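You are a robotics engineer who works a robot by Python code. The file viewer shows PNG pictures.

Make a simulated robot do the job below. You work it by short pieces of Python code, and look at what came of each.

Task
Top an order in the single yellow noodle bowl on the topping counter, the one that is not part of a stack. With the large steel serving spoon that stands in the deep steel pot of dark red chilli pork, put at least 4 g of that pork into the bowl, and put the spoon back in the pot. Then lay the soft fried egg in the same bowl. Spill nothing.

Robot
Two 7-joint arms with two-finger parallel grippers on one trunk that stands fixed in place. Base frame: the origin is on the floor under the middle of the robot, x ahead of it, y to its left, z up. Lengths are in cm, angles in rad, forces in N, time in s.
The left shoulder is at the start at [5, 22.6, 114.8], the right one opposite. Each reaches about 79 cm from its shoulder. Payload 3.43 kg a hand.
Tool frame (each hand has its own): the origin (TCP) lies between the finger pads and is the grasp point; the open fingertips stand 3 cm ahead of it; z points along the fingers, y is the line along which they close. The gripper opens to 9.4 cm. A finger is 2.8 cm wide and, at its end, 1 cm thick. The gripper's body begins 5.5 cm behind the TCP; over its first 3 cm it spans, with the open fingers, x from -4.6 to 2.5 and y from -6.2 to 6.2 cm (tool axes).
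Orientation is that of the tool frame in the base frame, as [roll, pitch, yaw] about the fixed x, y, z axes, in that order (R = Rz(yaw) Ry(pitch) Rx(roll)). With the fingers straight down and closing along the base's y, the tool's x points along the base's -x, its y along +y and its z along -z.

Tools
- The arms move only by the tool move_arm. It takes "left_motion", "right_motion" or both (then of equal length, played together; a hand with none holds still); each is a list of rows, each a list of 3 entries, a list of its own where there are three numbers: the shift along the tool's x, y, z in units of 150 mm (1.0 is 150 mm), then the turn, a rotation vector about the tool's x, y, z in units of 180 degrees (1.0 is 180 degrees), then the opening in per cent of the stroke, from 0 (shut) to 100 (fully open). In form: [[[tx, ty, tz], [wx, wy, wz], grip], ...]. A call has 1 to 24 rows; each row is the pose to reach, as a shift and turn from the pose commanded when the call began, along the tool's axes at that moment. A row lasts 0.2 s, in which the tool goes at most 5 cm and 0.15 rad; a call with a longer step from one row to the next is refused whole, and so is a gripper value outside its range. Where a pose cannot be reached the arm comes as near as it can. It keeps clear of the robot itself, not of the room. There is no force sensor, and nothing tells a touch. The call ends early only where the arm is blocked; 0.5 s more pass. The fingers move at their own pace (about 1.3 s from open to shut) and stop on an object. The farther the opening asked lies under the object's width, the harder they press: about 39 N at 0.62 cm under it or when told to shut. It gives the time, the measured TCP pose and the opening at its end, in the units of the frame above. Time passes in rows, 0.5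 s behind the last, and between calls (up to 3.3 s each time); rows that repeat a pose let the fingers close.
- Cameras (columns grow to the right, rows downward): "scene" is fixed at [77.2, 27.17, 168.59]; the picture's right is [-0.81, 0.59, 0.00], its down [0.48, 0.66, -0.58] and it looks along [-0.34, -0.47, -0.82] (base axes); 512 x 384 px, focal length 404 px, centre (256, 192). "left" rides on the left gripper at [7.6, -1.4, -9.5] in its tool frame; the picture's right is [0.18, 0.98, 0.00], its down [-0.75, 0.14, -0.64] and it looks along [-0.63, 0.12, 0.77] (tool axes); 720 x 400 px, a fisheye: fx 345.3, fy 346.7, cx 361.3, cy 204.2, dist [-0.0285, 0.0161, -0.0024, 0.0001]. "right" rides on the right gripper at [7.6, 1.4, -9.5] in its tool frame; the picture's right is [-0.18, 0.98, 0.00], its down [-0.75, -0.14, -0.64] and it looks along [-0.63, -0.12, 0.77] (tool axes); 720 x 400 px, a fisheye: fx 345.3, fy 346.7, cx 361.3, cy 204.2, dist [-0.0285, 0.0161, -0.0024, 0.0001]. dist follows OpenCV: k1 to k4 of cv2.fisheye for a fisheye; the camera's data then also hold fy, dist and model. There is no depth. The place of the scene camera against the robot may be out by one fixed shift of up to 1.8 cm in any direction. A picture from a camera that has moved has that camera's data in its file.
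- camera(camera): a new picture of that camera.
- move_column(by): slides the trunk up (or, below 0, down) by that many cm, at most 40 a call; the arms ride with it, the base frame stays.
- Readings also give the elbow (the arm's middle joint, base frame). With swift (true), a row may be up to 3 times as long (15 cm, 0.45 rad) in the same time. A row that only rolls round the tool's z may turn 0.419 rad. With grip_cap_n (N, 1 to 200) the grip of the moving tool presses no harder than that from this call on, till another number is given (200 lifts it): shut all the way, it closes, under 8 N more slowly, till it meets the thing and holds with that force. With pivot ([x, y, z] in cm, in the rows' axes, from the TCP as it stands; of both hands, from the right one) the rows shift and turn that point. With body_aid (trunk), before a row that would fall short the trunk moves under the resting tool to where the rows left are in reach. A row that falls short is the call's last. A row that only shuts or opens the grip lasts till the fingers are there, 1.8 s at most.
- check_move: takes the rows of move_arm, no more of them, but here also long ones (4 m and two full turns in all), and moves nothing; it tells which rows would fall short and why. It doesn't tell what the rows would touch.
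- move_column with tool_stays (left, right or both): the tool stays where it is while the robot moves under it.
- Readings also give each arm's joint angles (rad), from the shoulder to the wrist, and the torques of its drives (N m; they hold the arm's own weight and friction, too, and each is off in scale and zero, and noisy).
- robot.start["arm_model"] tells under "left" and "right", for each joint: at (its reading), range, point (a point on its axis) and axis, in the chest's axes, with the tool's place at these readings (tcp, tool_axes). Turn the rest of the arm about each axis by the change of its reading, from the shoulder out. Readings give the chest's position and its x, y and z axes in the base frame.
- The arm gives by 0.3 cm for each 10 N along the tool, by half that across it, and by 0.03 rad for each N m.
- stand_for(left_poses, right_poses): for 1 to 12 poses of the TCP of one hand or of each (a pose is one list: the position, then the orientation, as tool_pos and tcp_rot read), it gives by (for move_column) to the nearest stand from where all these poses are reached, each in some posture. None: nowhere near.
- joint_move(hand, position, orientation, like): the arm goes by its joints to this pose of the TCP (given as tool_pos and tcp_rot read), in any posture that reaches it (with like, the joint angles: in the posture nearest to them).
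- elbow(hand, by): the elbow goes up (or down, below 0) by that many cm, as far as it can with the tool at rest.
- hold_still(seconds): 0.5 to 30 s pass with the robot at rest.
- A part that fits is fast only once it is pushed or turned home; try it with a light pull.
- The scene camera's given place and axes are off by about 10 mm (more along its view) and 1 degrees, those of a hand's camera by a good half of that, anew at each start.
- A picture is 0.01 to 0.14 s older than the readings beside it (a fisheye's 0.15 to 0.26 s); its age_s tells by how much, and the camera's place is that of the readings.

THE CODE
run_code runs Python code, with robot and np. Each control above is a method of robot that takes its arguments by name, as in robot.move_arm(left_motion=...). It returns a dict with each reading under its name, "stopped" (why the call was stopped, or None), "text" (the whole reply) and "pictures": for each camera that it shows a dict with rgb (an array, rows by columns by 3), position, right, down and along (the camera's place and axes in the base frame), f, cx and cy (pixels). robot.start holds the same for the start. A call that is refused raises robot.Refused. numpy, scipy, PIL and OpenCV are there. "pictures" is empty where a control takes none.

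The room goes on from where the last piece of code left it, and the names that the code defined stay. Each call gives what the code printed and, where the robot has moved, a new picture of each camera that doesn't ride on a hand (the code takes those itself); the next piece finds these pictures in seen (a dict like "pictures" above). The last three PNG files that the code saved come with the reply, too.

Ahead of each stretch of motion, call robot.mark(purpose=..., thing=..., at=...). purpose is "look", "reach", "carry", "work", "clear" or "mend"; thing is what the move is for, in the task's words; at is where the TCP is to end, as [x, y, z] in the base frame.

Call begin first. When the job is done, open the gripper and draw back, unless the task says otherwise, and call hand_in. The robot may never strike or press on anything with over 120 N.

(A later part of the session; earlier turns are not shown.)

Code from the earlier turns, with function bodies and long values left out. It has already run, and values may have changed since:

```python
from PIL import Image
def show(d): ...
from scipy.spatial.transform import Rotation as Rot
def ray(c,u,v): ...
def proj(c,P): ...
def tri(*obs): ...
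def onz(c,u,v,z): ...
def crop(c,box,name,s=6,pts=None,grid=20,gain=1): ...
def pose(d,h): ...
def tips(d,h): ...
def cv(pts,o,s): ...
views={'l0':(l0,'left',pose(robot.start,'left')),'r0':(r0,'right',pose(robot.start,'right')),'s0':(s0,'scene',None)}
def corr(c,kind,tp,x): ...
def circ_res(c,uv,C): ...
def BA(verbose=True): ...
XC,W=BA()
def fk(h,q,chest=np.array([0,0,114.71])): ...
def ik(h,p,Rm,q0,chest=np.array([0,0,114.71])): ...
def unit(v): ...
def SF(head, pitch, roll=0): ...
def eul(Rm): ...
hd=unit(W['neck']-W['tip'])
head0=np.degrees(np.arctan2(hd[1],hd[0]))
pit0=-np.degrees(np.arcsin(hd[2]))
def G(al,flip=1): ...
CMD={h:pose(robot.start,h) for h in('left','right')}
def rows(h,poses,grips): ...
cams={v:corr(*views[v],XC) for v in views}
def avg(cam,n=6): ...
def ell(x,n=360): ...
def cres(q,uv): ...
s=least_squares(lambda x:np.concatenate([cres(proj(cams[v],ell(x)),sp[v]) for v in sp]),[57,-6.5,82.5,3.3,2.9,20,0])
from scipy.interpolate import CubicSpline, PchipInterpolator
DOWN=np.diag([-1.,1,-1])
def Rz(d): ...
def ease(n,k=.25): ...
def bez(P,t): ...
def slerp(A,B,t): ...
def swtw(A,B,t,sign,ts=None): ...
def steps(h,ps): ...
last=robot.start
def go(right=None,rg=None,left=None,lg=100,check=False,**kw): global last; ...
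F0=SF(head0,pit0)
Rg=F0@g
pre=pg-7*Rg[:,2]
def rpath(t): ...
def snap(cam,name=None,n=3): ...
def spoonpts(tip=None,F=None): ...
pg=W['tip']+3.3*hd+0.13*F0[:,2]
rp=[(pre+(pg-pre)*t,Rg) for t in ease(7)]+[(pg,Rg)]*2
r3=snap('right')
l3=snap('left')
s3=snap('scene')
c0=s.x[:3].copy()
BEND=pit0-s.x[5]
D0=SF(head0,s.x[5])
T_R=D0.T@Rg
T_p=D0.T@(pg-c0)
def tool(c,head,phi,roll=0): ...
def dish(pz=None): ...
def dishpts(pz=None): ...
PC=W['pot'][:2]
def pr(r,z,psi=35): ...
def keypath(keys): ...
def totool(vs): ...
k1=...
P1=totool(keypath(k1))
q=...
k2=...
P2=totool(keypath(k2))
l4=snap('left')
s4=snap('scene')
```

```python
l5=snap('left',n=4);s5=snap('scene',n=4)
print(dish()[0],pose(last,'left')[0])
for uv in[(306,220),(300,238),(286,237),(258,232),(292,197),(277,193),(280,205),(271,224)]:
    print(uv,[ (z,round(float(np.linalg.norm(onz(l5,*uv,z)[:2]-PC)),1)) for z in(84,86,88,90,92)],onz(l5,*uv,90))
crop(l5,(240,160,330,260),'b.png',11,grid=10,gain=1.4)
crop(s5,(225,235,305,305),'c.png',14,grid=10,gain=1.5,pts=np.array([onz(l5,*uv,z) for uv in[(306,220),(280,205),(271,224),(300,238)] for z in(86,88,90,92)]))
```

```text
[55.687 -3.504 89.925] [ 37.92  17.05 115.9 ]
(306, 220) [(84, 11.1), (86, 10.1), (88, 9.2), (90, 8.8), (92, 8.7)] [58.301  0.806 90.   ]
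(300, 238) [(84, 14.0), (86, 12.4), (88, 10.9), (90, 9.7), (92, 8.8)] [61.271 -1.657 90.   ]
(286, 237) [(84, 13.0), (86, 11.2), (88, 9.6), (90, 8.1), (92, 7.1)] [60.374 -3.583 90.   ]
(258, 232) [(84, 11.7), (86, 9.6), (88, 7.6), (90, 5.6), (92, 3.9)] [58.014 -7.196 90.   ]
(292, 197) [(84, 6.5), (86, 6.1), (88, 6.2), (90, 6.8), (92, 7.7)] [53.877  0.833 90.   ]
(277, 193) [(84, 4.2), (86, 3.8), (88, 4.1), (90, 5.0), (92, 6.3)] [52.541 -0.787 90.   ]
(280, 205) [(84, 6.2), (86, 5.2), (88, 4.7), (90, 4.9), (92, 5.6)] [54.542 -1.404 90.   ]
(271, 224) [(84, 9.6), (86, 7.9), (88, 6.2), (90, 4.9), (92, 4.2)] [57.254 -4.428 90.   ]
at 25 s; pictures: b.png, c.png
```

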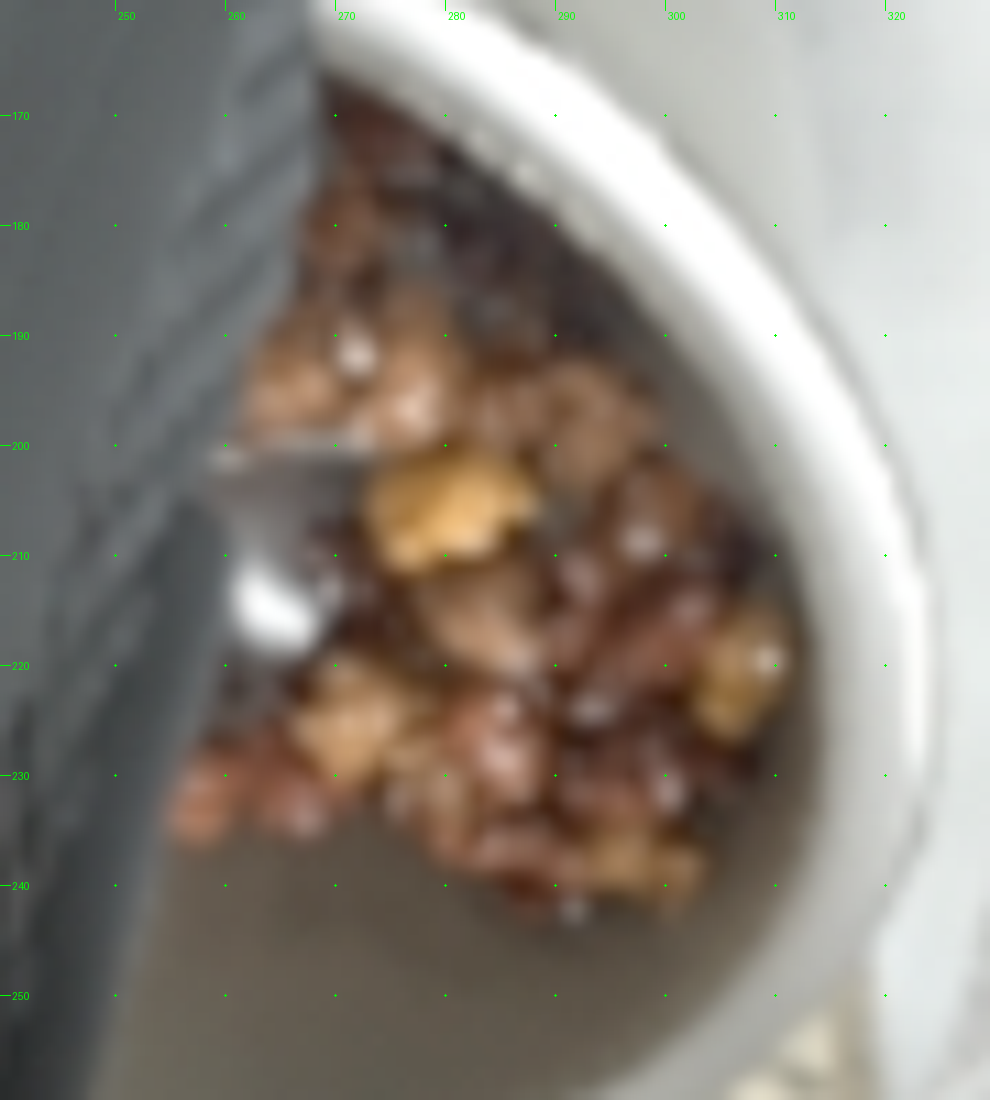

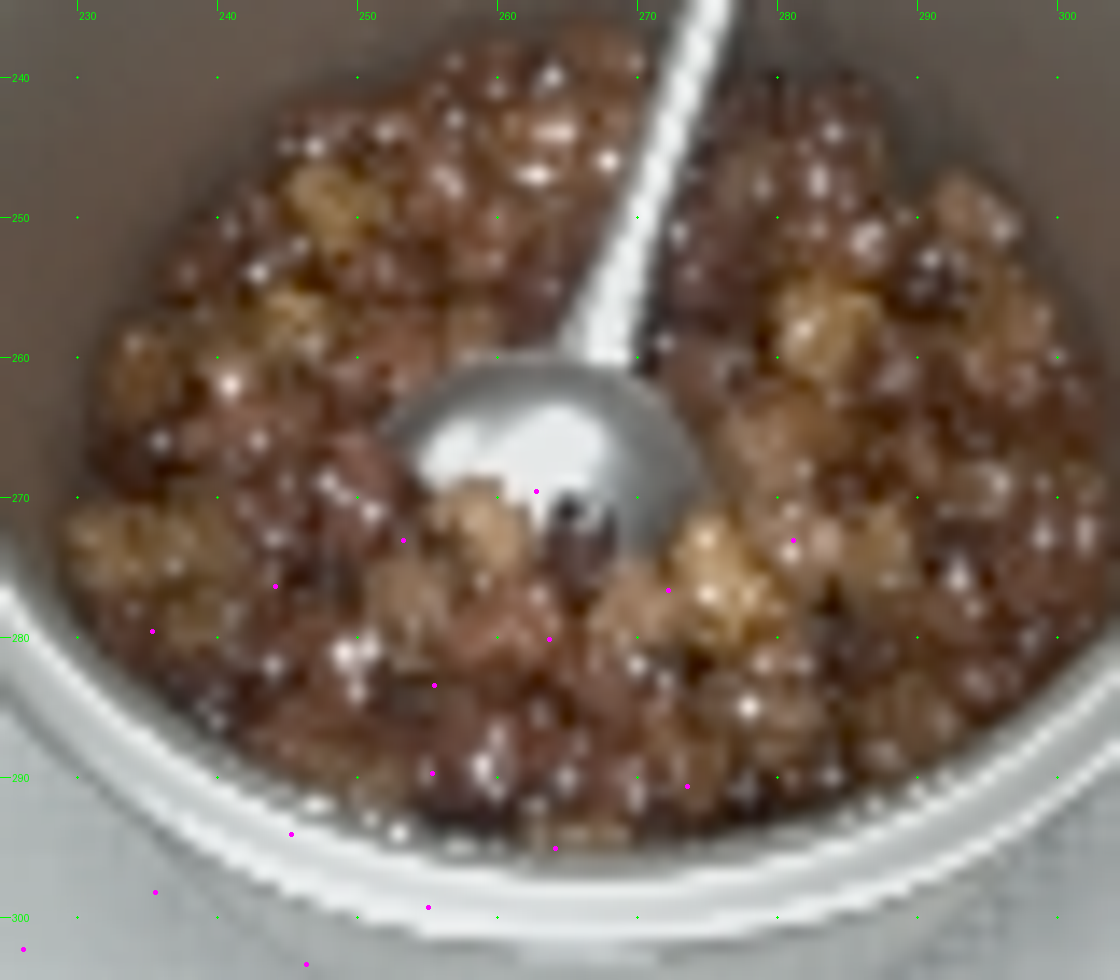

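```python
k3=[(0,*pr(3.8,90),33,0,0),(1,*pr(3.7,90.1),33,-.3,0),(5,*pr(2.0,91.2),31,-4,0),(9,*pr(-0.3,92.3),28,-8,0),(10,*pr(-0.5,92.4),28,-8,0)]
P3=totool(keypath(k3))
def rimclear(P):
    out=[]
    for pz in P:
        h=dishpts(pz)[24:];h=np.array([h[0]+(h[-1]-h[0])*t for t in np.linspace(0,1,120)])
        r=np.linalg.norm(h[:,:2]-PC,axis=1);out.append(np.min(np.hypot(np.maximum(0,np.maximum(10.1-r,r-11.4)),h[:,2]-92.85)))
    return np.round(out,1)
print(rimclear(P3));go(P3,0,check=True)
robot.mark(purpose='work',thing='settle the chilli pork on the spoon over the pot',at=P3[-1][0].tolist())
go(P3,0)
l5=snap('left',n=3);s5=snap('scene',n=3)
crop(l5,(200,140,340,290),'b.png',7,pts=dishpts(),grid=20,gain=1.3)
crop(s5,(210,200,325,310),'c.png',10,pts=dishpts(),grid=20,gain=1.4)
```

```text
[1.4 1.3 1.2 1.2 1.1 1.  0.8 0.8 0.8 0.9]
[('right', array([0.877, 0.029]))] every row is in reach
right at [ 32.35 -16.67  96.83] err [0.112 0.071 0.154] [ 0.097 -0.032  0.205] w 0.67 q [1.257, 1.393, -1.836, 2.063, -0.038, 0.831, -0.363] tau [7.2, 2.98, 5.23, 2.33, 0.66, 0.82, -0.08] elbow [12.04, -52.11, 112.62]
t 27.5 stopped None chest [-0.01, -0.05, 115.39]
at 28 s; pictures: scene, b.png, c.png
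```

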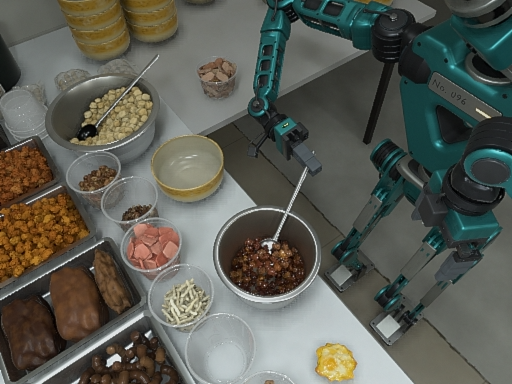

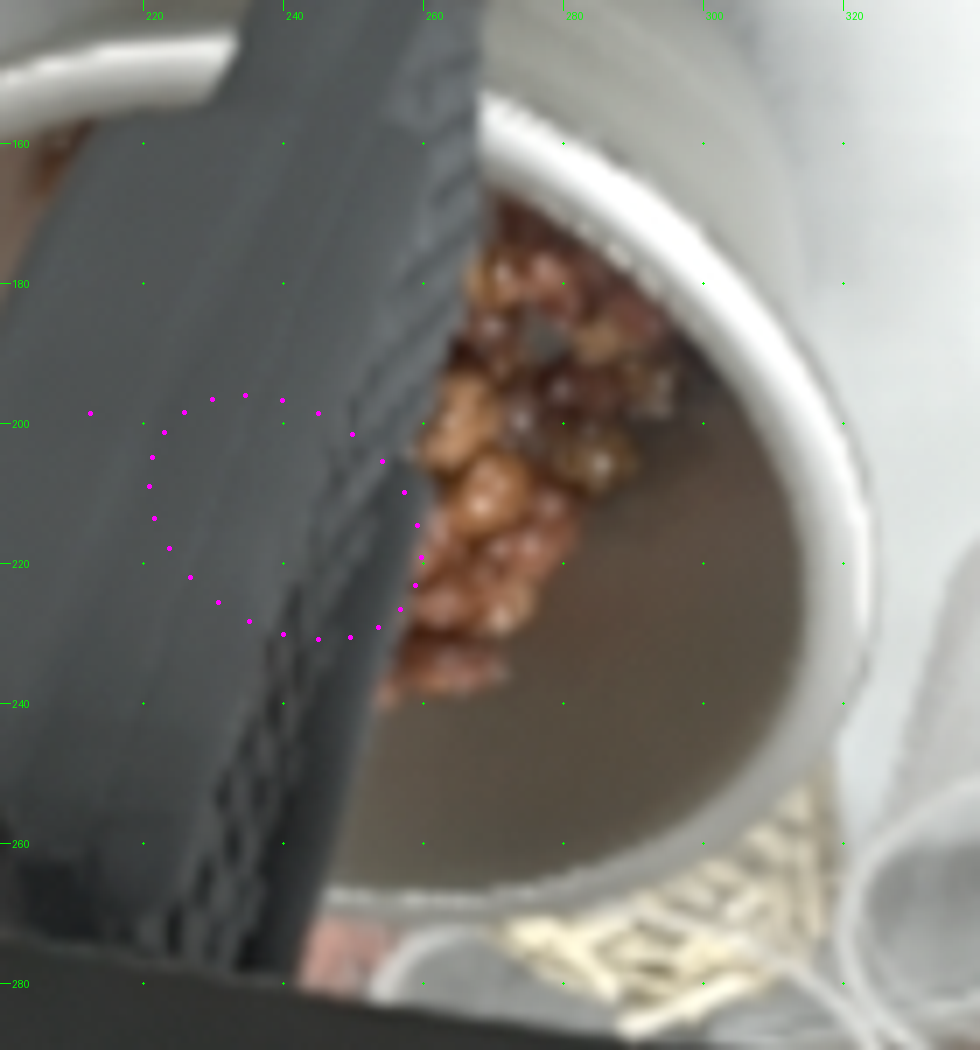

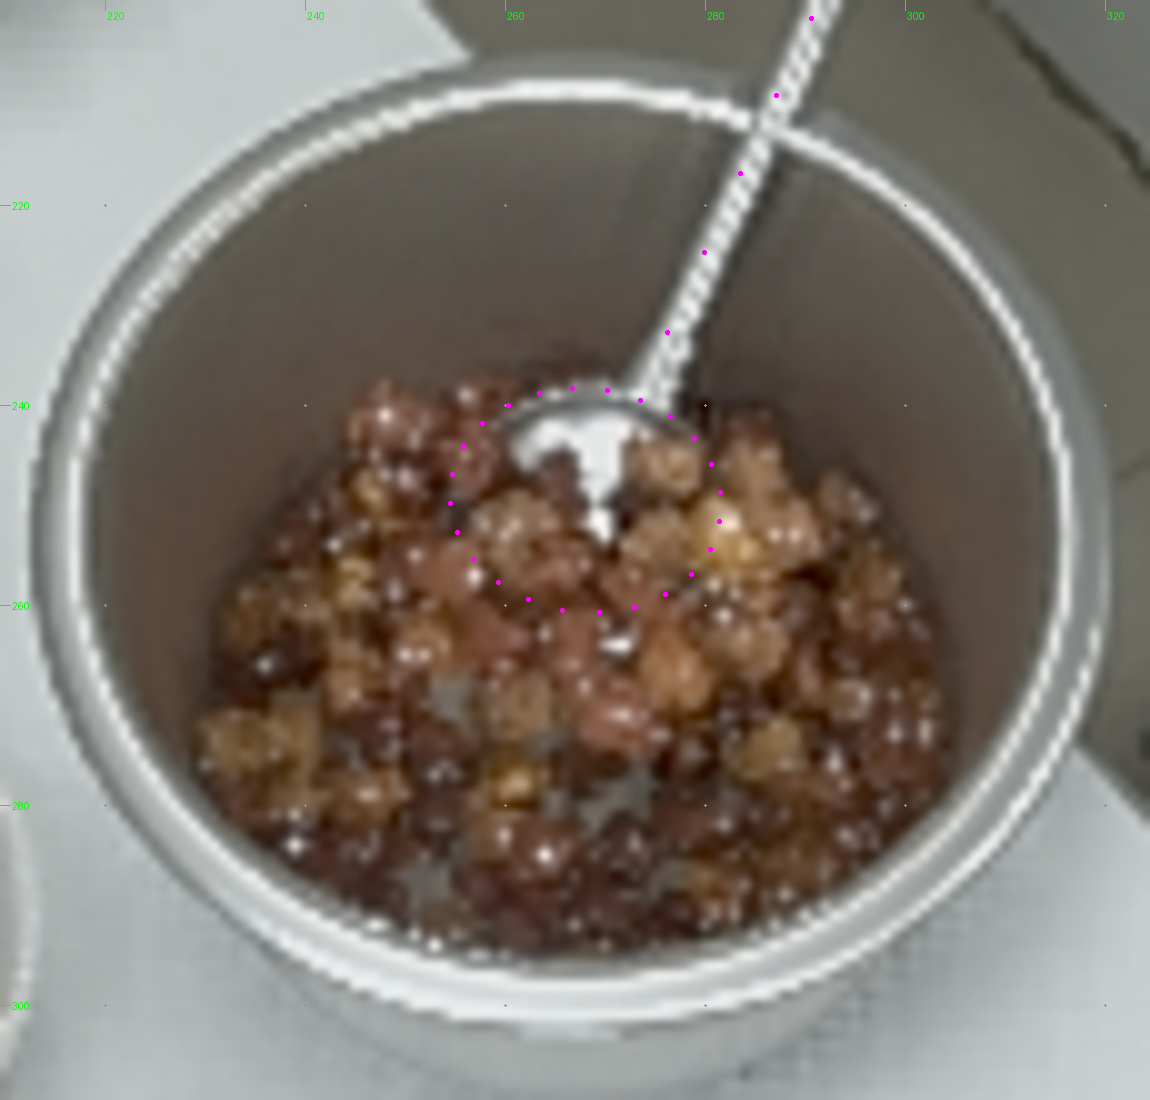

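```python
def virt(h,p,Rm):
    c=dict(views['l0' if h=='left' else 'r0'][0]);p0_,R0_=pose(robot.start,h)
    c['position']=np.array(p)+Rm@R0_.T@(c['position']-p0_)
    for k in('right','down','along'):c[k]=Rm@R0_.T@c[k]
    return corr(c,h,(np.array(p),Rm),XC)
def Rx(d): return Rot.from_euler('x',d,degrees=True).as_matrix()
def Ry(d): return Rot.from_euler('y',d,degrees=True).as_matrix()
for p,Rm in[([38,19,113],Rx(-18)@Rz(-30)@DOWN),([38,18,112],Rx(-25)@Rz(-30)@DOWN),([38,18,112],Ry(-8)@Rx(-25)@Rz(-25)@DOWN)]:
    c=virt('left',p,Rm);print(c['position'],proj(c,np.array([dish()[0],[52.4,-41,88],[52,-22,96]])),ik('left',np.array(p),Rm,np.array(last['left_joint angles'])))
```

```text
[ 29.949  23.946 121.463] [[280.004 186.287]
 [166.98  187.096]
 [195.716 208.288]] (array([ 1.957,  1.013, -1.48 ,  1.948, -1.046,  1.608, -2.636]), np.float64(0.00020008000197462255))
[ 29.949  23.94  119.797] [[306.202 175.257]
 [193.873 166.253]
 [220.13  190.781]] (array([ 1.905,  1.06 , -1.473,  1.977, -1.015,  1.492, -2.669]), np.float64(0.0002745793733531693))
[ 28.75   23.297 118.877] [[293.745 145.357]
 [178.637 135.46 ]
 [206.429 161.512]] (array([ 1.929,  1.11 , -1.477,  2.07 , -1.105,  1.41 , -2.585]), np.float64(0.00034223034048349725))
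at 28 s; pictures: none, as the robot has not moved
```

```python
sh=[(-0.6,92.9),(-0.8,93.4),(0.4,94.0),(-1.6,93.0),(0.4,94.0),(-1.6,93.0),(0.4,94.0),(-1.6,93.0),(-0.8,93.5),(-0.8,93.5)]
P4=[tool(pr(r,z),28,-8) for r,z in sh]
pl,Rl=CMD['left']
lp=[(bez([pl,[38,18,112]],t),slerp(Rl,Rx(-27)@Rz(-30)@DOWN,t)) for t in ease(len(P4))]
print(rimclear(P4));go(P4,0,lp,check=True)
robot.mark(purpose='work',thing='shake loose chilli pork off the spoon over the pot',at=P4[-1][0].tolist())
go(P4,0,lp)
l5=snap('left',n=3);s5=snap('scene',n=3)
crop(l5,(230,110,390,250),'b.png',8,pts=dishpts(),grid=20,gain=1.3)
crop(s5,(210,200,325,310),'c.png',10,pts=dishpts(),grid=20,gain=1.4)
```

```text
[1.3 1.8 2.6 1.2 2.6 1.2 2.6 1.2 1.9 1.9]
[('right', array([2.236, 0.   ])), ('left', array([0.55 , 0.063]))] every row is in reach
right at [ 31.9  -17.06  97.95] err [-0.092 -0.147  0.174] [ 0.097 -0.032  0.205] w 0.67 q [1.253, 1.422, -1.799, 2.089, -0.059, 0.836, -0.319] tau [6.36, 2.45, 5.48, 1.83, 0.79, 0.56, -0.17] elbow [10.97, -52.3, 112.92]
left at [ 38.06  18.06 112.1 ] err [0.06 0.06 0.1 ] [-0.13  -0.127  0.074] w 9.37 q [1.841, 1.082, -1.424, 1.99, -1.023, 1.471, -2.679] tau [9.43, -0.27, 6.69, -0.27, 0.47, -0.35, -0.16] elbow [20.34, 48.39, 119.74]
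t 30.5 stopped None chest [-0.05, -0.05, 115.39]
at 32 s; pictures: scene, b.png, c.png
```

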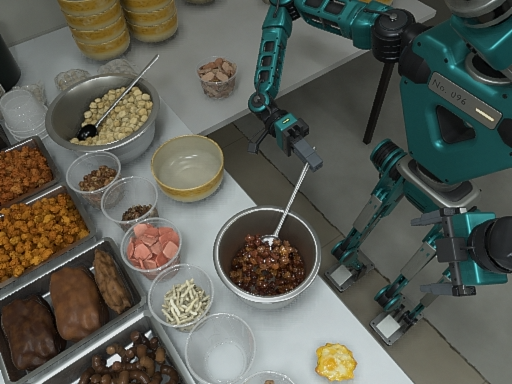

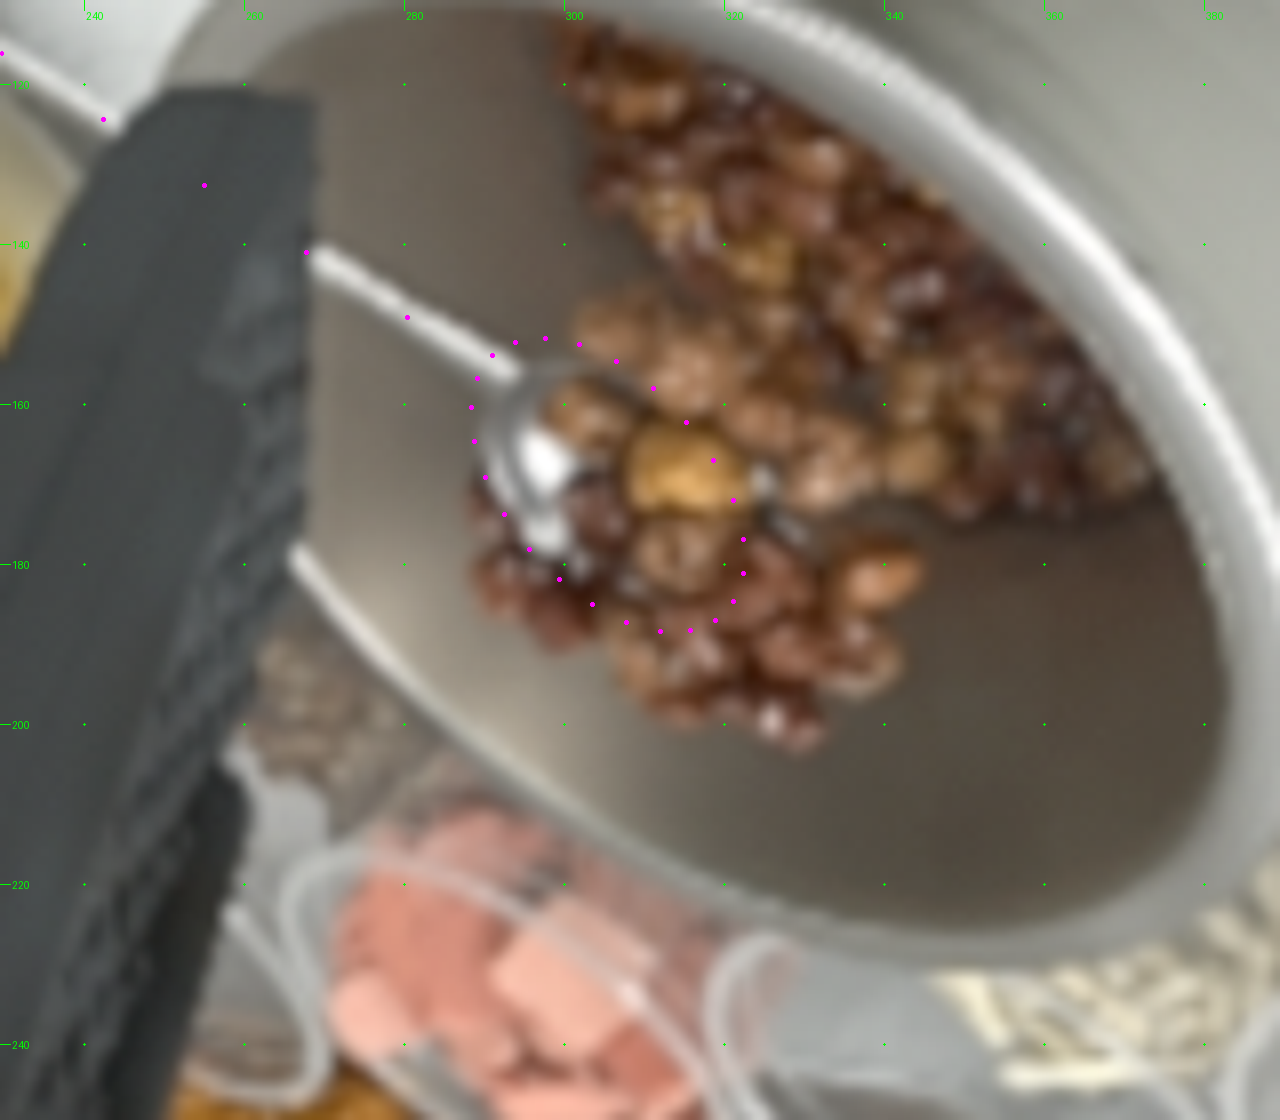

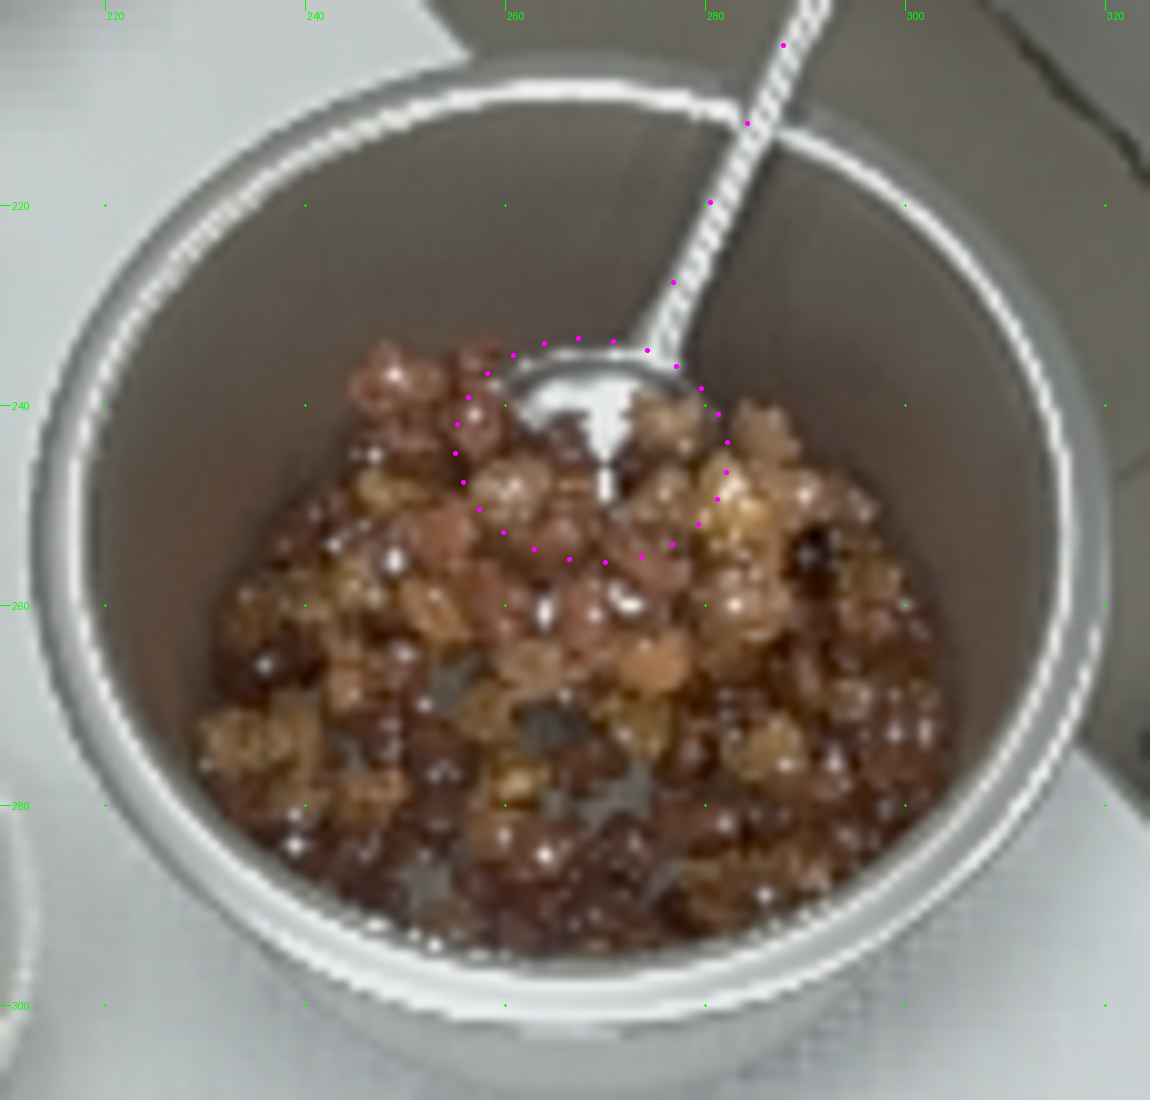

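```python
l6=snap('left',n=4)
last=robot.hold_still(seconds=2)
l7=snap('left',n=4);s7=snap('scene',n=4)
for nm,a,b in[('orange',(339,181),(274.5,266)),('yellow',(315,168),(282.5,250.5)),('tan',(306,150),(285.5,243)),('tan2',(333,167),(283.5,260.5)),('tan3',(336,191),(263,265.5)),('in',(303,161),(276,241.5)),('in2',(314,178),(275.5,249))]:
    X,e=tri((l7,*a),(s7,*b));c,D=dish();print(nm,X,e,D.T@(X-c))
ims=[Image.fromarray((255*(c['rgb']/255.)**(1/1.3)).astype(np.uint8)).crop((275,135,360,215)).resize((595,560),Image.BICUBIC) for c in(l5,l6,l7)]
im=Image.new('RGB',(1785,560));[im.paste(i,(595*k,0)) for k,i in enumerate(ims)];im.save('a.png')
```

```text
orange [53.725 -1.82  93.416] [0.01, 0.01] [ 3.775  3.085 -0.799]
yellow [50.604 -3.229 94.627] [0.1, 0.1] [0.563 3.32  0.88 ]
tan [48.656 -4.595 93.446] [0.01, 0.01] [-1.942  3.035  0.042]
tan2 [51.474 -1.715 93.37 ] [0.01, 0.01] [ 1.853  4.242 -0.575]
tan3 [55.556 -3.268 93.37 ] [0.05, 0.05] [ 4.688  0.944 -0.973]
in [50.177 -5.903 93.691] [0.08, 0.08] [-1.192  1.164  0.186]
in2 [51.82  -3.993 95.092] [0.09, 0.09] [1.331 2.073 1.241]
at 39 s; pictures: scene, a.png
```

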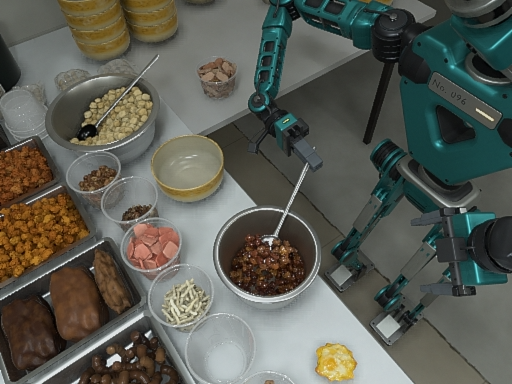

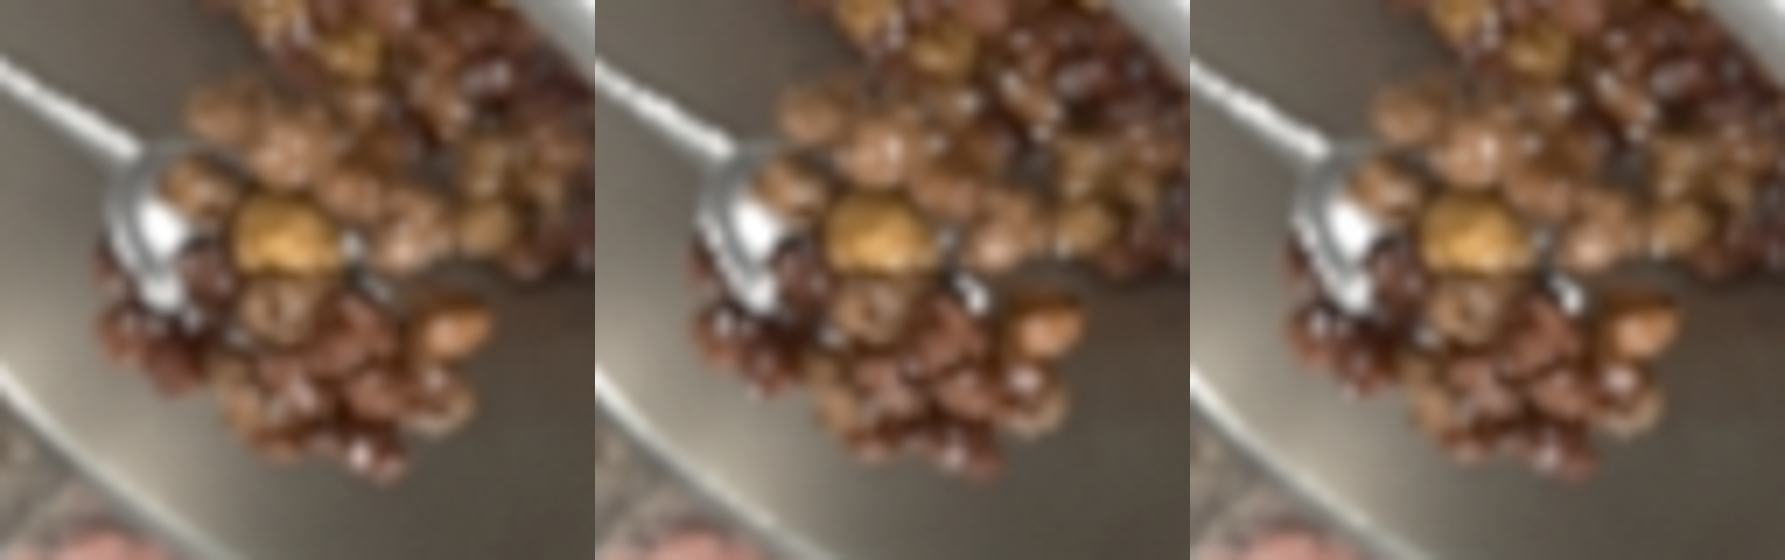

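```python
print('side cup',tri((cams['s0'],217,70),(cams['r0'],83,102)))
BC=W['bowl'][:2]
a=np.array(pr(-0.8,93.5));b=np.array([BC[0]-1.5,BC[1],93.0])
u=np.r_[0,0,ease(21,.4),1]
zz=PchipInterpolator([0,1,4,7,17,21,24],[93.5,93.7,95.8,97,96.6,94.5,92.6])(np.arange(1,25))
V5=[np.r_[a[:2]+(b-a)[:2]*t,z,28+(0-28)*t,-8,0] for t,z in zip(u,zz)]
P5=totool(V5)
for v in V5: print(np.round(v[:4],1),round(np.linalg.norm(v[:2]-PC),1),round(np.linalg.norm(v[:2]-BC),1),end=' | ')
print(rimclear(P5))
k6=[(0,*V5[-1]),(3,BC[0]-1.5,BC[1],90.4,1,-2,0),(8,BC[0]-1.8,BC[1],88.6,4,22,0),(14,BC[0]-2,BC[1]-.2,88.3,8,55,0),(19,BC[0]-2,BC[1]-.2,88.6,10,80,0),(20,BC[0]-2,BC[1]-.2,88.6,10,82,0)]
P6=totool(keypath(k6))
q=np.array(last['right_joint angles'])
for p,Rm in (P5+P6)[1::3]:
    q,e=ik('right',p,Rm,q);print(p,q,round(e,2),'cam',p+Rm@[7.6,1.4,-9.5],'elb',fk('right',q)[2][3])
go(P5,0,check=True);go((P5+P6)[1::2],0,check=True)
```

```text
side cup (array([ 25.562, -67.764,  88.149]), [0.2, 0.2])
[51.9 -6.3 93.7 28. ] 0.8 34.5 | [51.9 -6.3 94.3 28. ] 0.8 34.5 | [51.9 -6.5 95.1 27.9] 0.9 34.4 | [51.9 -6.9 95.8 27.5] 1.3 33.9 | [51.8 -7.8 96.3 26.8] 2.0 33.1 | [51.8 -8.9 96.8 25.9] 3.2 31.9 | [ 51.8 -10.4  97.   24.7] 4.6 30.5 | [ 51.7 -12.2  97.   23.2] 6.4 28.7 | [ 51.6 -14.3  97.   21.5] 8.5 26.5 | [ 51.6 -16.7  97.   19.5] 10.9 24.1 | [ 51.5 -19.4  96.9  17.3] 13.7 21.4 | [ 51.4 -22.2  96.9  15.1] 16.4 18.7 | [ 51.3 -24.9  96.9  12.9] 19.1 15.9 | [ 51.2 -27.7  96.8  10.7] 21.9 13.2 | [ 51.2 -30.4  96.8   8.5] 24.6 10.5 | [ 51.1 -32.8  96.7   6.5] 27.0 8.1 | [ 51.  -34.9  96.6   4.8] 29.2 6.0 | [ 51.  -36.7  96.3   3.3] 30.9 4.3 | [ 50.9 -38.2  95.8   2.1] 32.4 3.0 | [ 50.9 -39.3  95.1   1.2] 33.6 2.1 | [ 50.9 -40.2  94.5   0.5] 34.4 1.6 | [ 50.9 -40.7  93.9   0.1] 34.9 1.5 | [ 50.9 -40.8  93.3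   0. ] 35.0 1.5 | [ 50.9 -40.8  92.6   0. ] 35.0 1.5 | [ 2.1  2.6  3.4  4.1  4.5  4.8  4.7  4.4  4.3  4.7  6.1  8.1 10.3 12.6 15.  17.2 19.1 20.7 21.9 22.9 23.6 24.  24.1 24.1]
[ 31.992 -16.913  98.534] [ 1.281  1.443 -1.785  2.115 -0.073  0.831 -0.267] 0.0 cam [ 38.957 -26.831  96.777] elb [ 10.431 -52.45  112.641]
[ 31.732 -17.965 100.613] [ 1.316  1.511 -1.758  2.152 -0.087  0.847 -0.199] 0.0 cam [ 38.489 -28.026  98.857] elb [  8.544 -52.774 113.395]
[ 31.003 -21.097 101.272] [ 1.318  1.632 -1.756  2.16  -0.079  0.9   -0.202] 0.0 cam [ 37.121 -31.559  99.516] elb [  5.006 -53.008 114.323]
[ 29.976 -26.2   101.216] [ 1.311  1.787 -1.775  2.125 -0.054  0.993 -0.244] 0.0 cam [ 34.985 -37.236  99.46 ] elb [  0.442 -52.657 115.495]
[ 29.091 -31.876 101.087] [ 1.31   1.912 -1.799  2.043 -0.022  1.093 -0.279] 0.0 cam [ 32.785 -43.419  99.331] elb [ -3.188 -51.839 116.419]
[ 28.558 -36.856 100.876] [ 1.315  1.981 -1.821  1.941  0.011  1.17  -0.301] 0.0 cam [ 31.045 -48.717  99.12 ] elb [ -5.127 -51.198 116.84 ]
[ 28.351 -39.856  99.412] [ 1.322  1.982 -1.878  1.849  0.043  1.209 -0.355] 0.0 cam [ 30.094 -51.85   97.656] elb [ -5.23  -51.172 116.68 ]
[ 28.301 -40.855  97.542] [ 1.328  1.953 -1.944  1.795  0.069  1.222 -0.419] 0.0 cam [ 29.795 -52.883  95.786] elb [ -4.502 -51.445 116.309]
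[ 28.6   -41.091  96.62 ] [ 1.309  1.923 -1.938  1.765  0.053  1.223 -0.371] 0.0 cam [ 30.113 -53.103  94.777] elb [ -3.634 -51.718 116.274]
[ 29.928 -41.603  99.042] [ 1.257  1.919 -1.753  1.756 -0.058  1.236 -0.042] 0.0 cam [ 31.385 -53.586  96.977] elb [ -3.219 -51.791 116.986]
[ 33.206 -42.069 103.58 ] [ 1.245  1.832 -1.486  1.675 -0.241  1.332  0.495] 0.0 cam [ 34.459 -54.038 101.313] elb [ -0.572 -52.425 116.764]
[ 38.045 -42.279 107.668] [ 1.363  1.601 -1.336  1.457 -0.439  1.545  1.001] 0.0 cam [ 39.082 -54.264 105.375] elb [  6.083 -52.99  114.95 ]
[ 43.994 -41.95  110.338] [ 1.547  1.273 -1.358  1.088 -0.578  1.813  1.332] 0.0 cam [ 44.79  -53.983 108.21 ] elb [ 15.788 -51.034 114.869]
[ 50.586 -41.017 111.45 ] [ 1.974  0.824 -2.447  0.592 -0.004  1.977  1.242] 1.6 cam [ 51.134 -53.121 109.67 ] elb [ 25.448 -43.996 121.754]
[ 54.574 -40.312 111.155] [ 1.907  0.745 -2.406  0.526 -0.     1.977  1.404] 5.11 cam [ 54.933 -52.462 109.661] elb [ 27.437 -42.167 120.984]
[('right', array([1.929, 0.039]))] every row is in reach
[('right', array([4.548, 0.199]))] right hand would fall short: row 21, 22 (row 21: joint 6 at its end (1 is at the shoulder); short by 3.8 cm and 0.157 rad; no clear posture reaches the last pose from here; with body_aid the robot looks for a place from which the rows are in reach)
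at 43 s; pictures: scene
```

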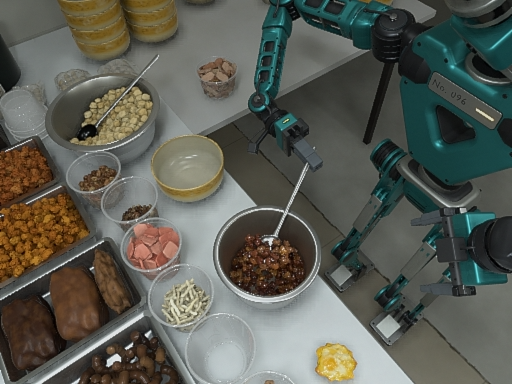

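```python
q5=np.array(last['right_joint angles'])
for p,Rm in P5[::3]+P5[-1:]: q5,e=ik('right',p,Rm,q5)
for he,ph,ro in[(-20,80,0),(0,40,-90),(10,40,-90),(-10,50,-80),(0,55,-70),(0,25,-95),(0,30,70)]:
    vs=keypath([(0,*V5[-1]),(10,BC[0]-1.5,BC[1]-1,88.5,he,ph,ro)]);q=q5.copy()
    for p,Rm in totool(vs): q,e=ik('right',p,Rm,q)
    print((he,ph,ro),'tilt',round(np.degrees(np.arccos(SF(he,ph,ro)[2,2]))),p,q,round(e,2),'dq',np.abs(q-q5).sum().round(2),'elb',fk('right',q)[2][3])
    go(P5[3::4]+totool(vs),0,check=True)
```

```text
(-20, 80, 0) tilt 80 [ 54.119 -43.045 111.19 ] [ 1.509  0.941 -1.038  0.598 -0.908  1.82   1.907] 0.0 dq 7.22 elb [ 24.317 -46.098 114.53 ]
[('right', array([7.375, 0.157]))] every row is in reach
(0, 40, -90) tilt 90 [ 34.227 -34.443 102.504] [ 1.711  1.248 -1.522  2.043 -1.423  1.977  1.103] 0.0 dq 5.58 elb [ 16.409 -50.74  116.419]
[('right', array([7.375, 0.178]))] every row is in reach
(10, 40, -90) tilt 90 [ 33.199 -37.443 102.504] [ 1.758  1.346 -1.565  2.078 -1.485  1.977  0.847] 0.0 dq 5.32 elb [ 13.572 -51.733 116.343]
[('right', array([7.375, 0.188]))] every row is in reach
(-10, 50, -80) tilt 84 [ 39.348 -32.421 106.002] [ 1.886  1.048 -1.71   1.64  -1.135  1.977  1.226] 0.0 dq 5.48 elb [ 21.146 -47.895 119.671]
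[('right', array([7.375, 0.175]))] every row is in reach
(0, 55, -70) tilt 79 [ 40.482 -34.901 107.776] [ 2.083  0.995 -2.003  1.447 -0.975  1.977  0.979] 0.0 dq 5.3 elb [ 21.16  -47.054 122.84 ]
[('right', array([7.375, 0.164]))] every row is in reach
(0, 25, -95) tilt 95 [ 30.897 -34.468  97.14 ] [-0.282  2.186  0.087  2.39  -1.533  1.149  1.243] 0.0 dq 7.89 elb [ 11.822 -47.274 131.138]
[('right', array([7.375, 0.176]))] every row is in reach
(0, 30, 70) tilt 73 [ 33.271 -48.758 101.523] [ 1.282  1.817 -2.121  1.676  0.936  1.408  0.33 ] 0.0 dq 2.25 elb [ -0.81  -52.444 115.341]
[('right', array([7.375, 0.151]))] every row is in reach
at 51 s; pictures: scene
```

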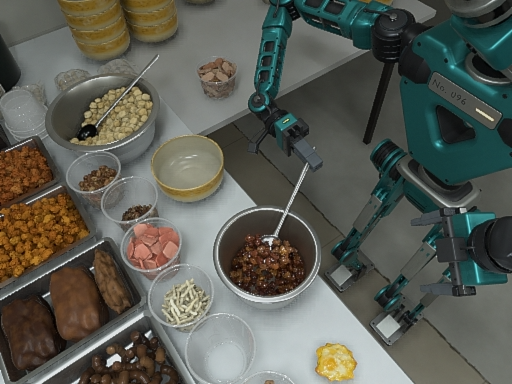

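```python
b=np.array([BC[0]-1.0,BC[1]+.5,93.0])
V5=[np.r_[a[:2]+(b-a)[:2]*t,z,28+(2-28)*t,-8,0] for t,z in zip(u,zz)] if False else None
a=np.array(pr(-0.8,93.5))
V5=[np.r_[a[:2]+(b-a)[:2]*t,z,28+(2-28)*t,-8,0] for t,z in zip(u,zz)]
P5=totool(V5);print(steps('right',P5))
robot.mark(purpose='carry',thing='chilli pork on the spoon to the yellow noodle bowl',at=P5[-1][0].tolist())
go(P5,0)
l8=snap('left',n=3);s8=snap('scene',n=3)
crop(l8,(120,70,400,260),'b.png',5,pts=dishpts(),grid=20,gain=1.2)
crop(s8,(130,100,330,310),'c.png',6,pts=dishpts(),grid=20,gain=1.3)
```

```text
(np.float64(1.9452850351915882), 0.03601473059670848)
right at [ 28.82 -41.14  96.94] err [0.004 0.002 0.064] [-0.043  0.187  0.292] w 0.67 q [1.319, 1.895, -1.955, 1.735, 0.072, 1.262, -0.436] tau [1.7, 2.74, 5.34, 0.64, 0.96, 0.73, -0.12] elbow [-2.67, -51.97, 116.43]
t 56.5 stopped None chest [0.08, -0.04, 114.98]
at 58 s; pictures: scene, b.png, c.png
```

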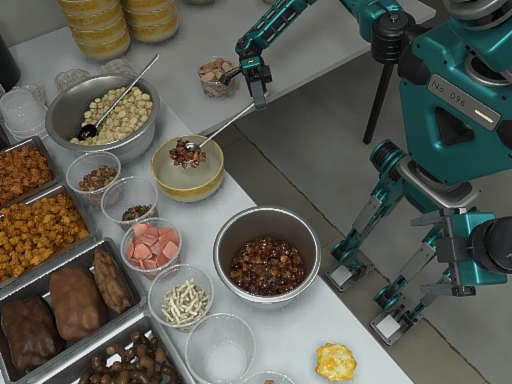

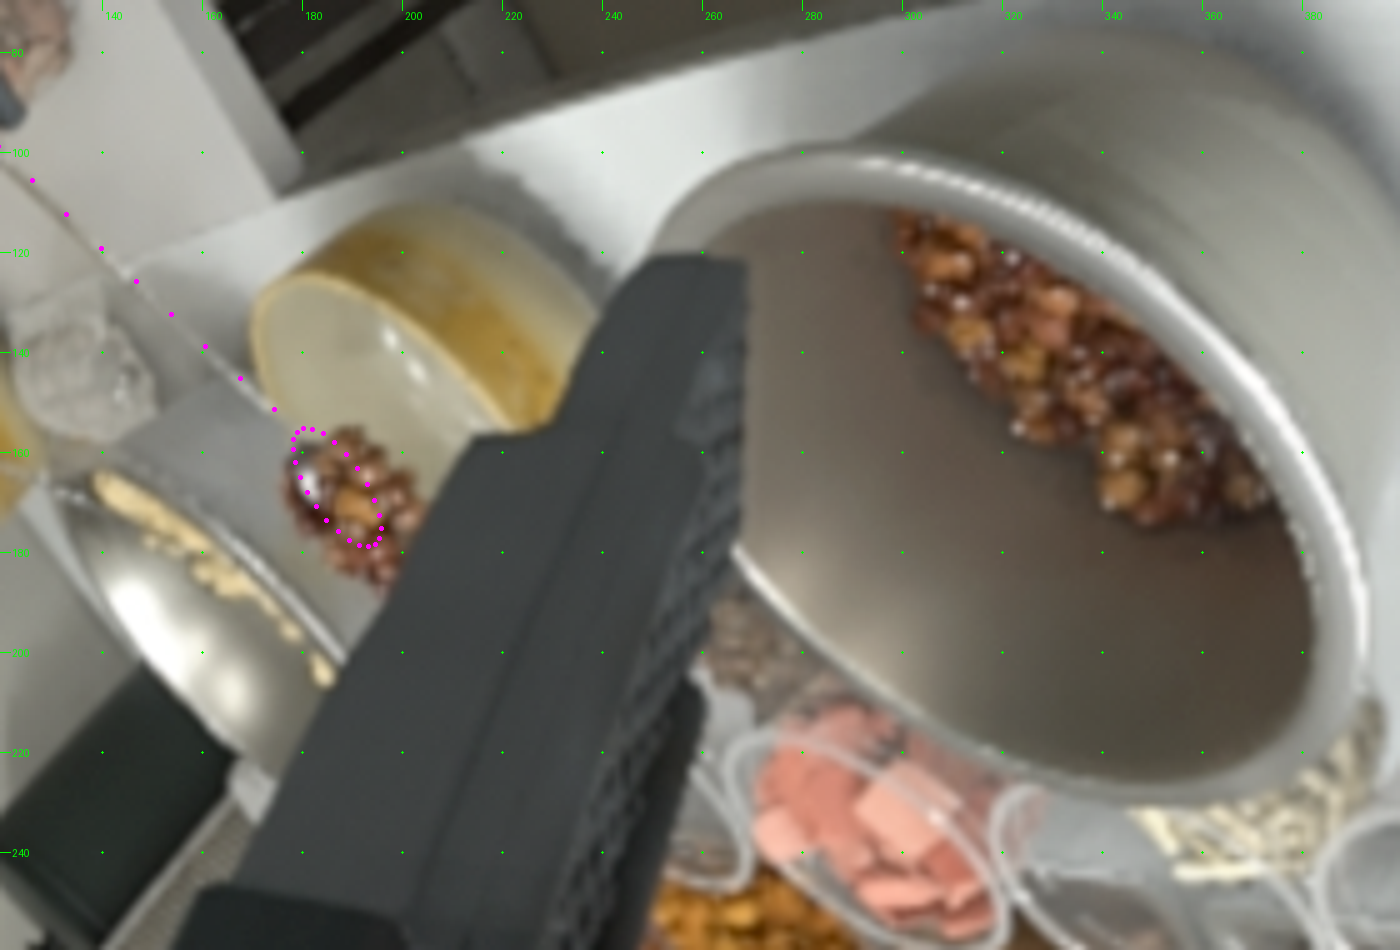

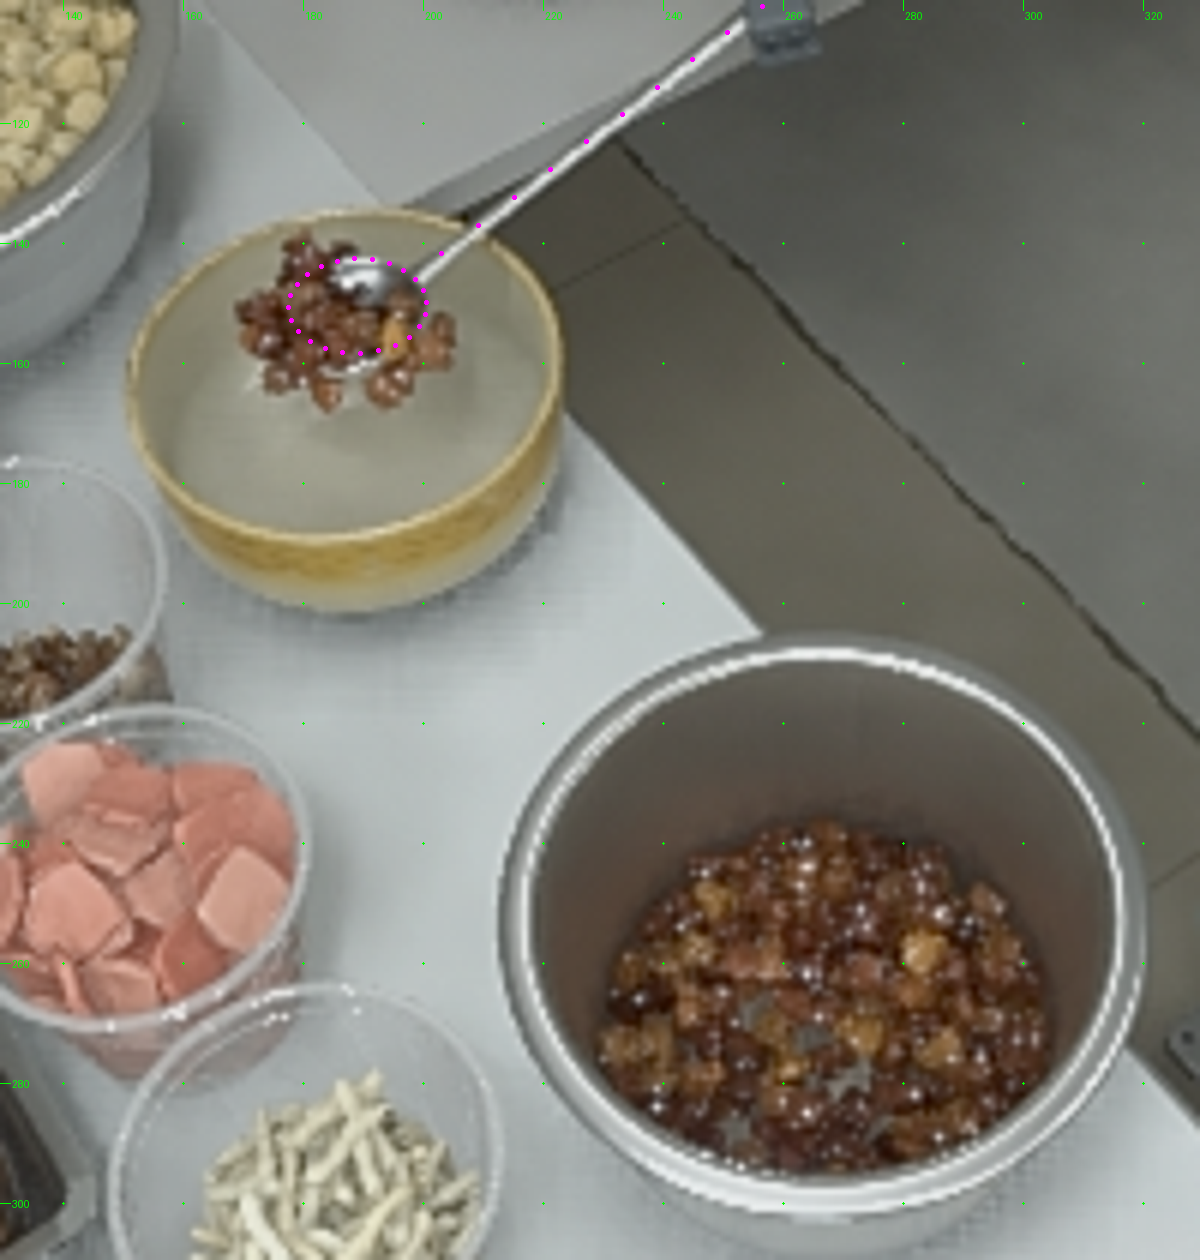

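```python
k6=[(0,*V5[-1]),(1,BC[0]-1.0,BC[1]+.55,92.3,2,-7.5,0.5),(4,BC[0]-1.1,BC[1]+.8,89.8,2,2,8),(8,BC[0]-1.3,BC[1]+1.3,88.5,1,14,32),(13,BC[0]-1.3,BC[1]+1.7,88.7,0,25,66),(18,BC[0]-1.2,BC[1]+1.7,89.0,0,32,97),(20,BC[0]-1.2,BC[1]+1.7,89.1,0,33,102)]
P6=totool(keypath(k6))
q=np.array(last['right_joint angles'])
for p,Rm in P6[1::3]:
    q,e=ik('right',p,Rm,q);print(p,q,round(e,2),'cam',p+Rm@[7.6,1.4,-9.5],'wrist',fk('right',q)[2][5])
go(P6,0,check=True)
```

```text
[ 29.028 -41.274  96.873] [ 1.311  1.887 -1.945  1.723  0.082  1.276 -0.382] 0.0 cam [ 30.895 -53.167  94.631] wrist [ 20.487 -58.144  98.73 ]
[ 30.258 -42.226  98.434] [ 1.292  1.84  -1.913  1.654  0.156  1.356 -0.134] 0.0 cam [ 31.456 -53.513  93.837] wrist [ 21.91  -59.288  98.874]
[ 31.541 -43.798  99.807] [ 1.278  1.782 -1.993  1.59   0.421  1.456  0.033] 0.0 cam [ 30.958 -52.977  91.722] wrist [ 21.737 -59.669  96.2  ]
[ 32.411 -45.157 100.596] [ 1.261  1.765 -2.088  1.632  0.721  1.484  0.138] 0.0 cam [ 29.725 -50.961  90.152] wrist [ 20.178 -57.849  93.507]
[ 32.608 -46.173 100.436] [ 1.245  1.765 -2.185  1.747  1.025  1.491  0.172] 0.0 cam [ 28.287 -47.862  89.103] wrist [ 18.018 -54.166  91.258]
[ 32.334 -46.48   99.846] [ 1.238  1.765 -2.268  1.914  1.321  1.507  0.146] 0.0 cam [ 27.231 -43.976  88.999] wrist [ 16.135 -48.995  90.24 ]
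[ 32.068 -46.321  99.623] [ 1.241  1.765 -2.299  2.01   1.462  1.522  0.116] 0.0 cam [ 26.916 -41.916  89.424] wrist [ 15.458 -46.11   90.4  ]
[('right', array([0.838, 0.13 ]))] every row is in reach
at 61 s; pictures: scene
```

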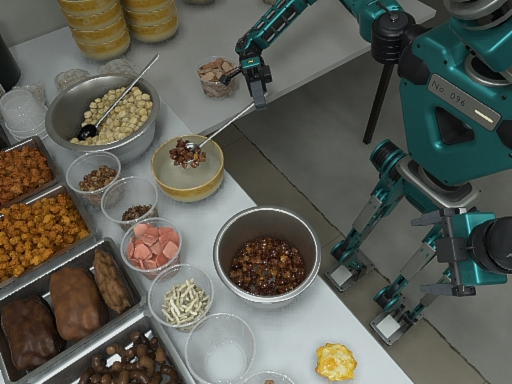

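```python
k6=[(0,*V5[-1]),(1,BC[0]-1.0,BC[1]+.55,92.3,1.6,-7.5,0.5),(4,BC[0]-1.1,BC[1]+.8,89.8,-2,2,8),(8,BC[0]-1.2,BC[1]+1.3,88.5,-6,15,32),(13,BC[0]-1.1,BC[1]+1.8,88.7,-7,27,66),(18,BC[0]-1.0,BC[1]+1.8,89.0,-4,34,97),(20,BC[0]-1.0,BC[1]+1.8,89.1,-4,35,102)]
V6=keypath(k6);P6=totool(V6)
print([np.round(p-19*Rm[:,2],1) for p,Rm in P6[1::3]])
go(P6,0,check=True)
robot.mark(purpose='work',thing='tip the chilli pork into the yellow noodle bowl',at=P6[-1][0].tolist())
go(P6,0)
l8=snap('left',n=3);s8=snap('scene',n=3)
crop(l8,(120,80,280,220),'b.png',7,pts=dishpts(),grid=20,gain=1.2)
crop(s8,(130,100,270,230),'c.png',9,pts=dishpts(),grid=20,gain=1.3)
```

```text
[array([ 20.1, -57.4,  98.7]), array([ 20.4, -56.6,  99. ]), array([ 19.7, -56. ,  96.7]), array([ 18.4, -53.9,  94.4]), array([ 16.8, -50.1,  92.4]), array([ 15.8, -46.2,  91.5]), array([ 15.3, -43.5,  91.7])]
[('right', array([0.79 , 0.135]))] every row is in reach
right at [ 32.12 -45.01 100.36] err [-0.069 -0.112  0.077] [0.034 0.03  0.322] w 0.67 q [1.269, 1.735, -2.356, 2.075, 1.536, 1.536, -0.009] tau [2.39, 2.67, 3.62, 1.68, -0.35, 1.1, 0.14] elbow [0.99, -52.78, 115.91]
t 69.2 stopped None chest [-0.01, -0.01, 116.16]
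at 69 s; pictures: scene, b.png, c.png
```

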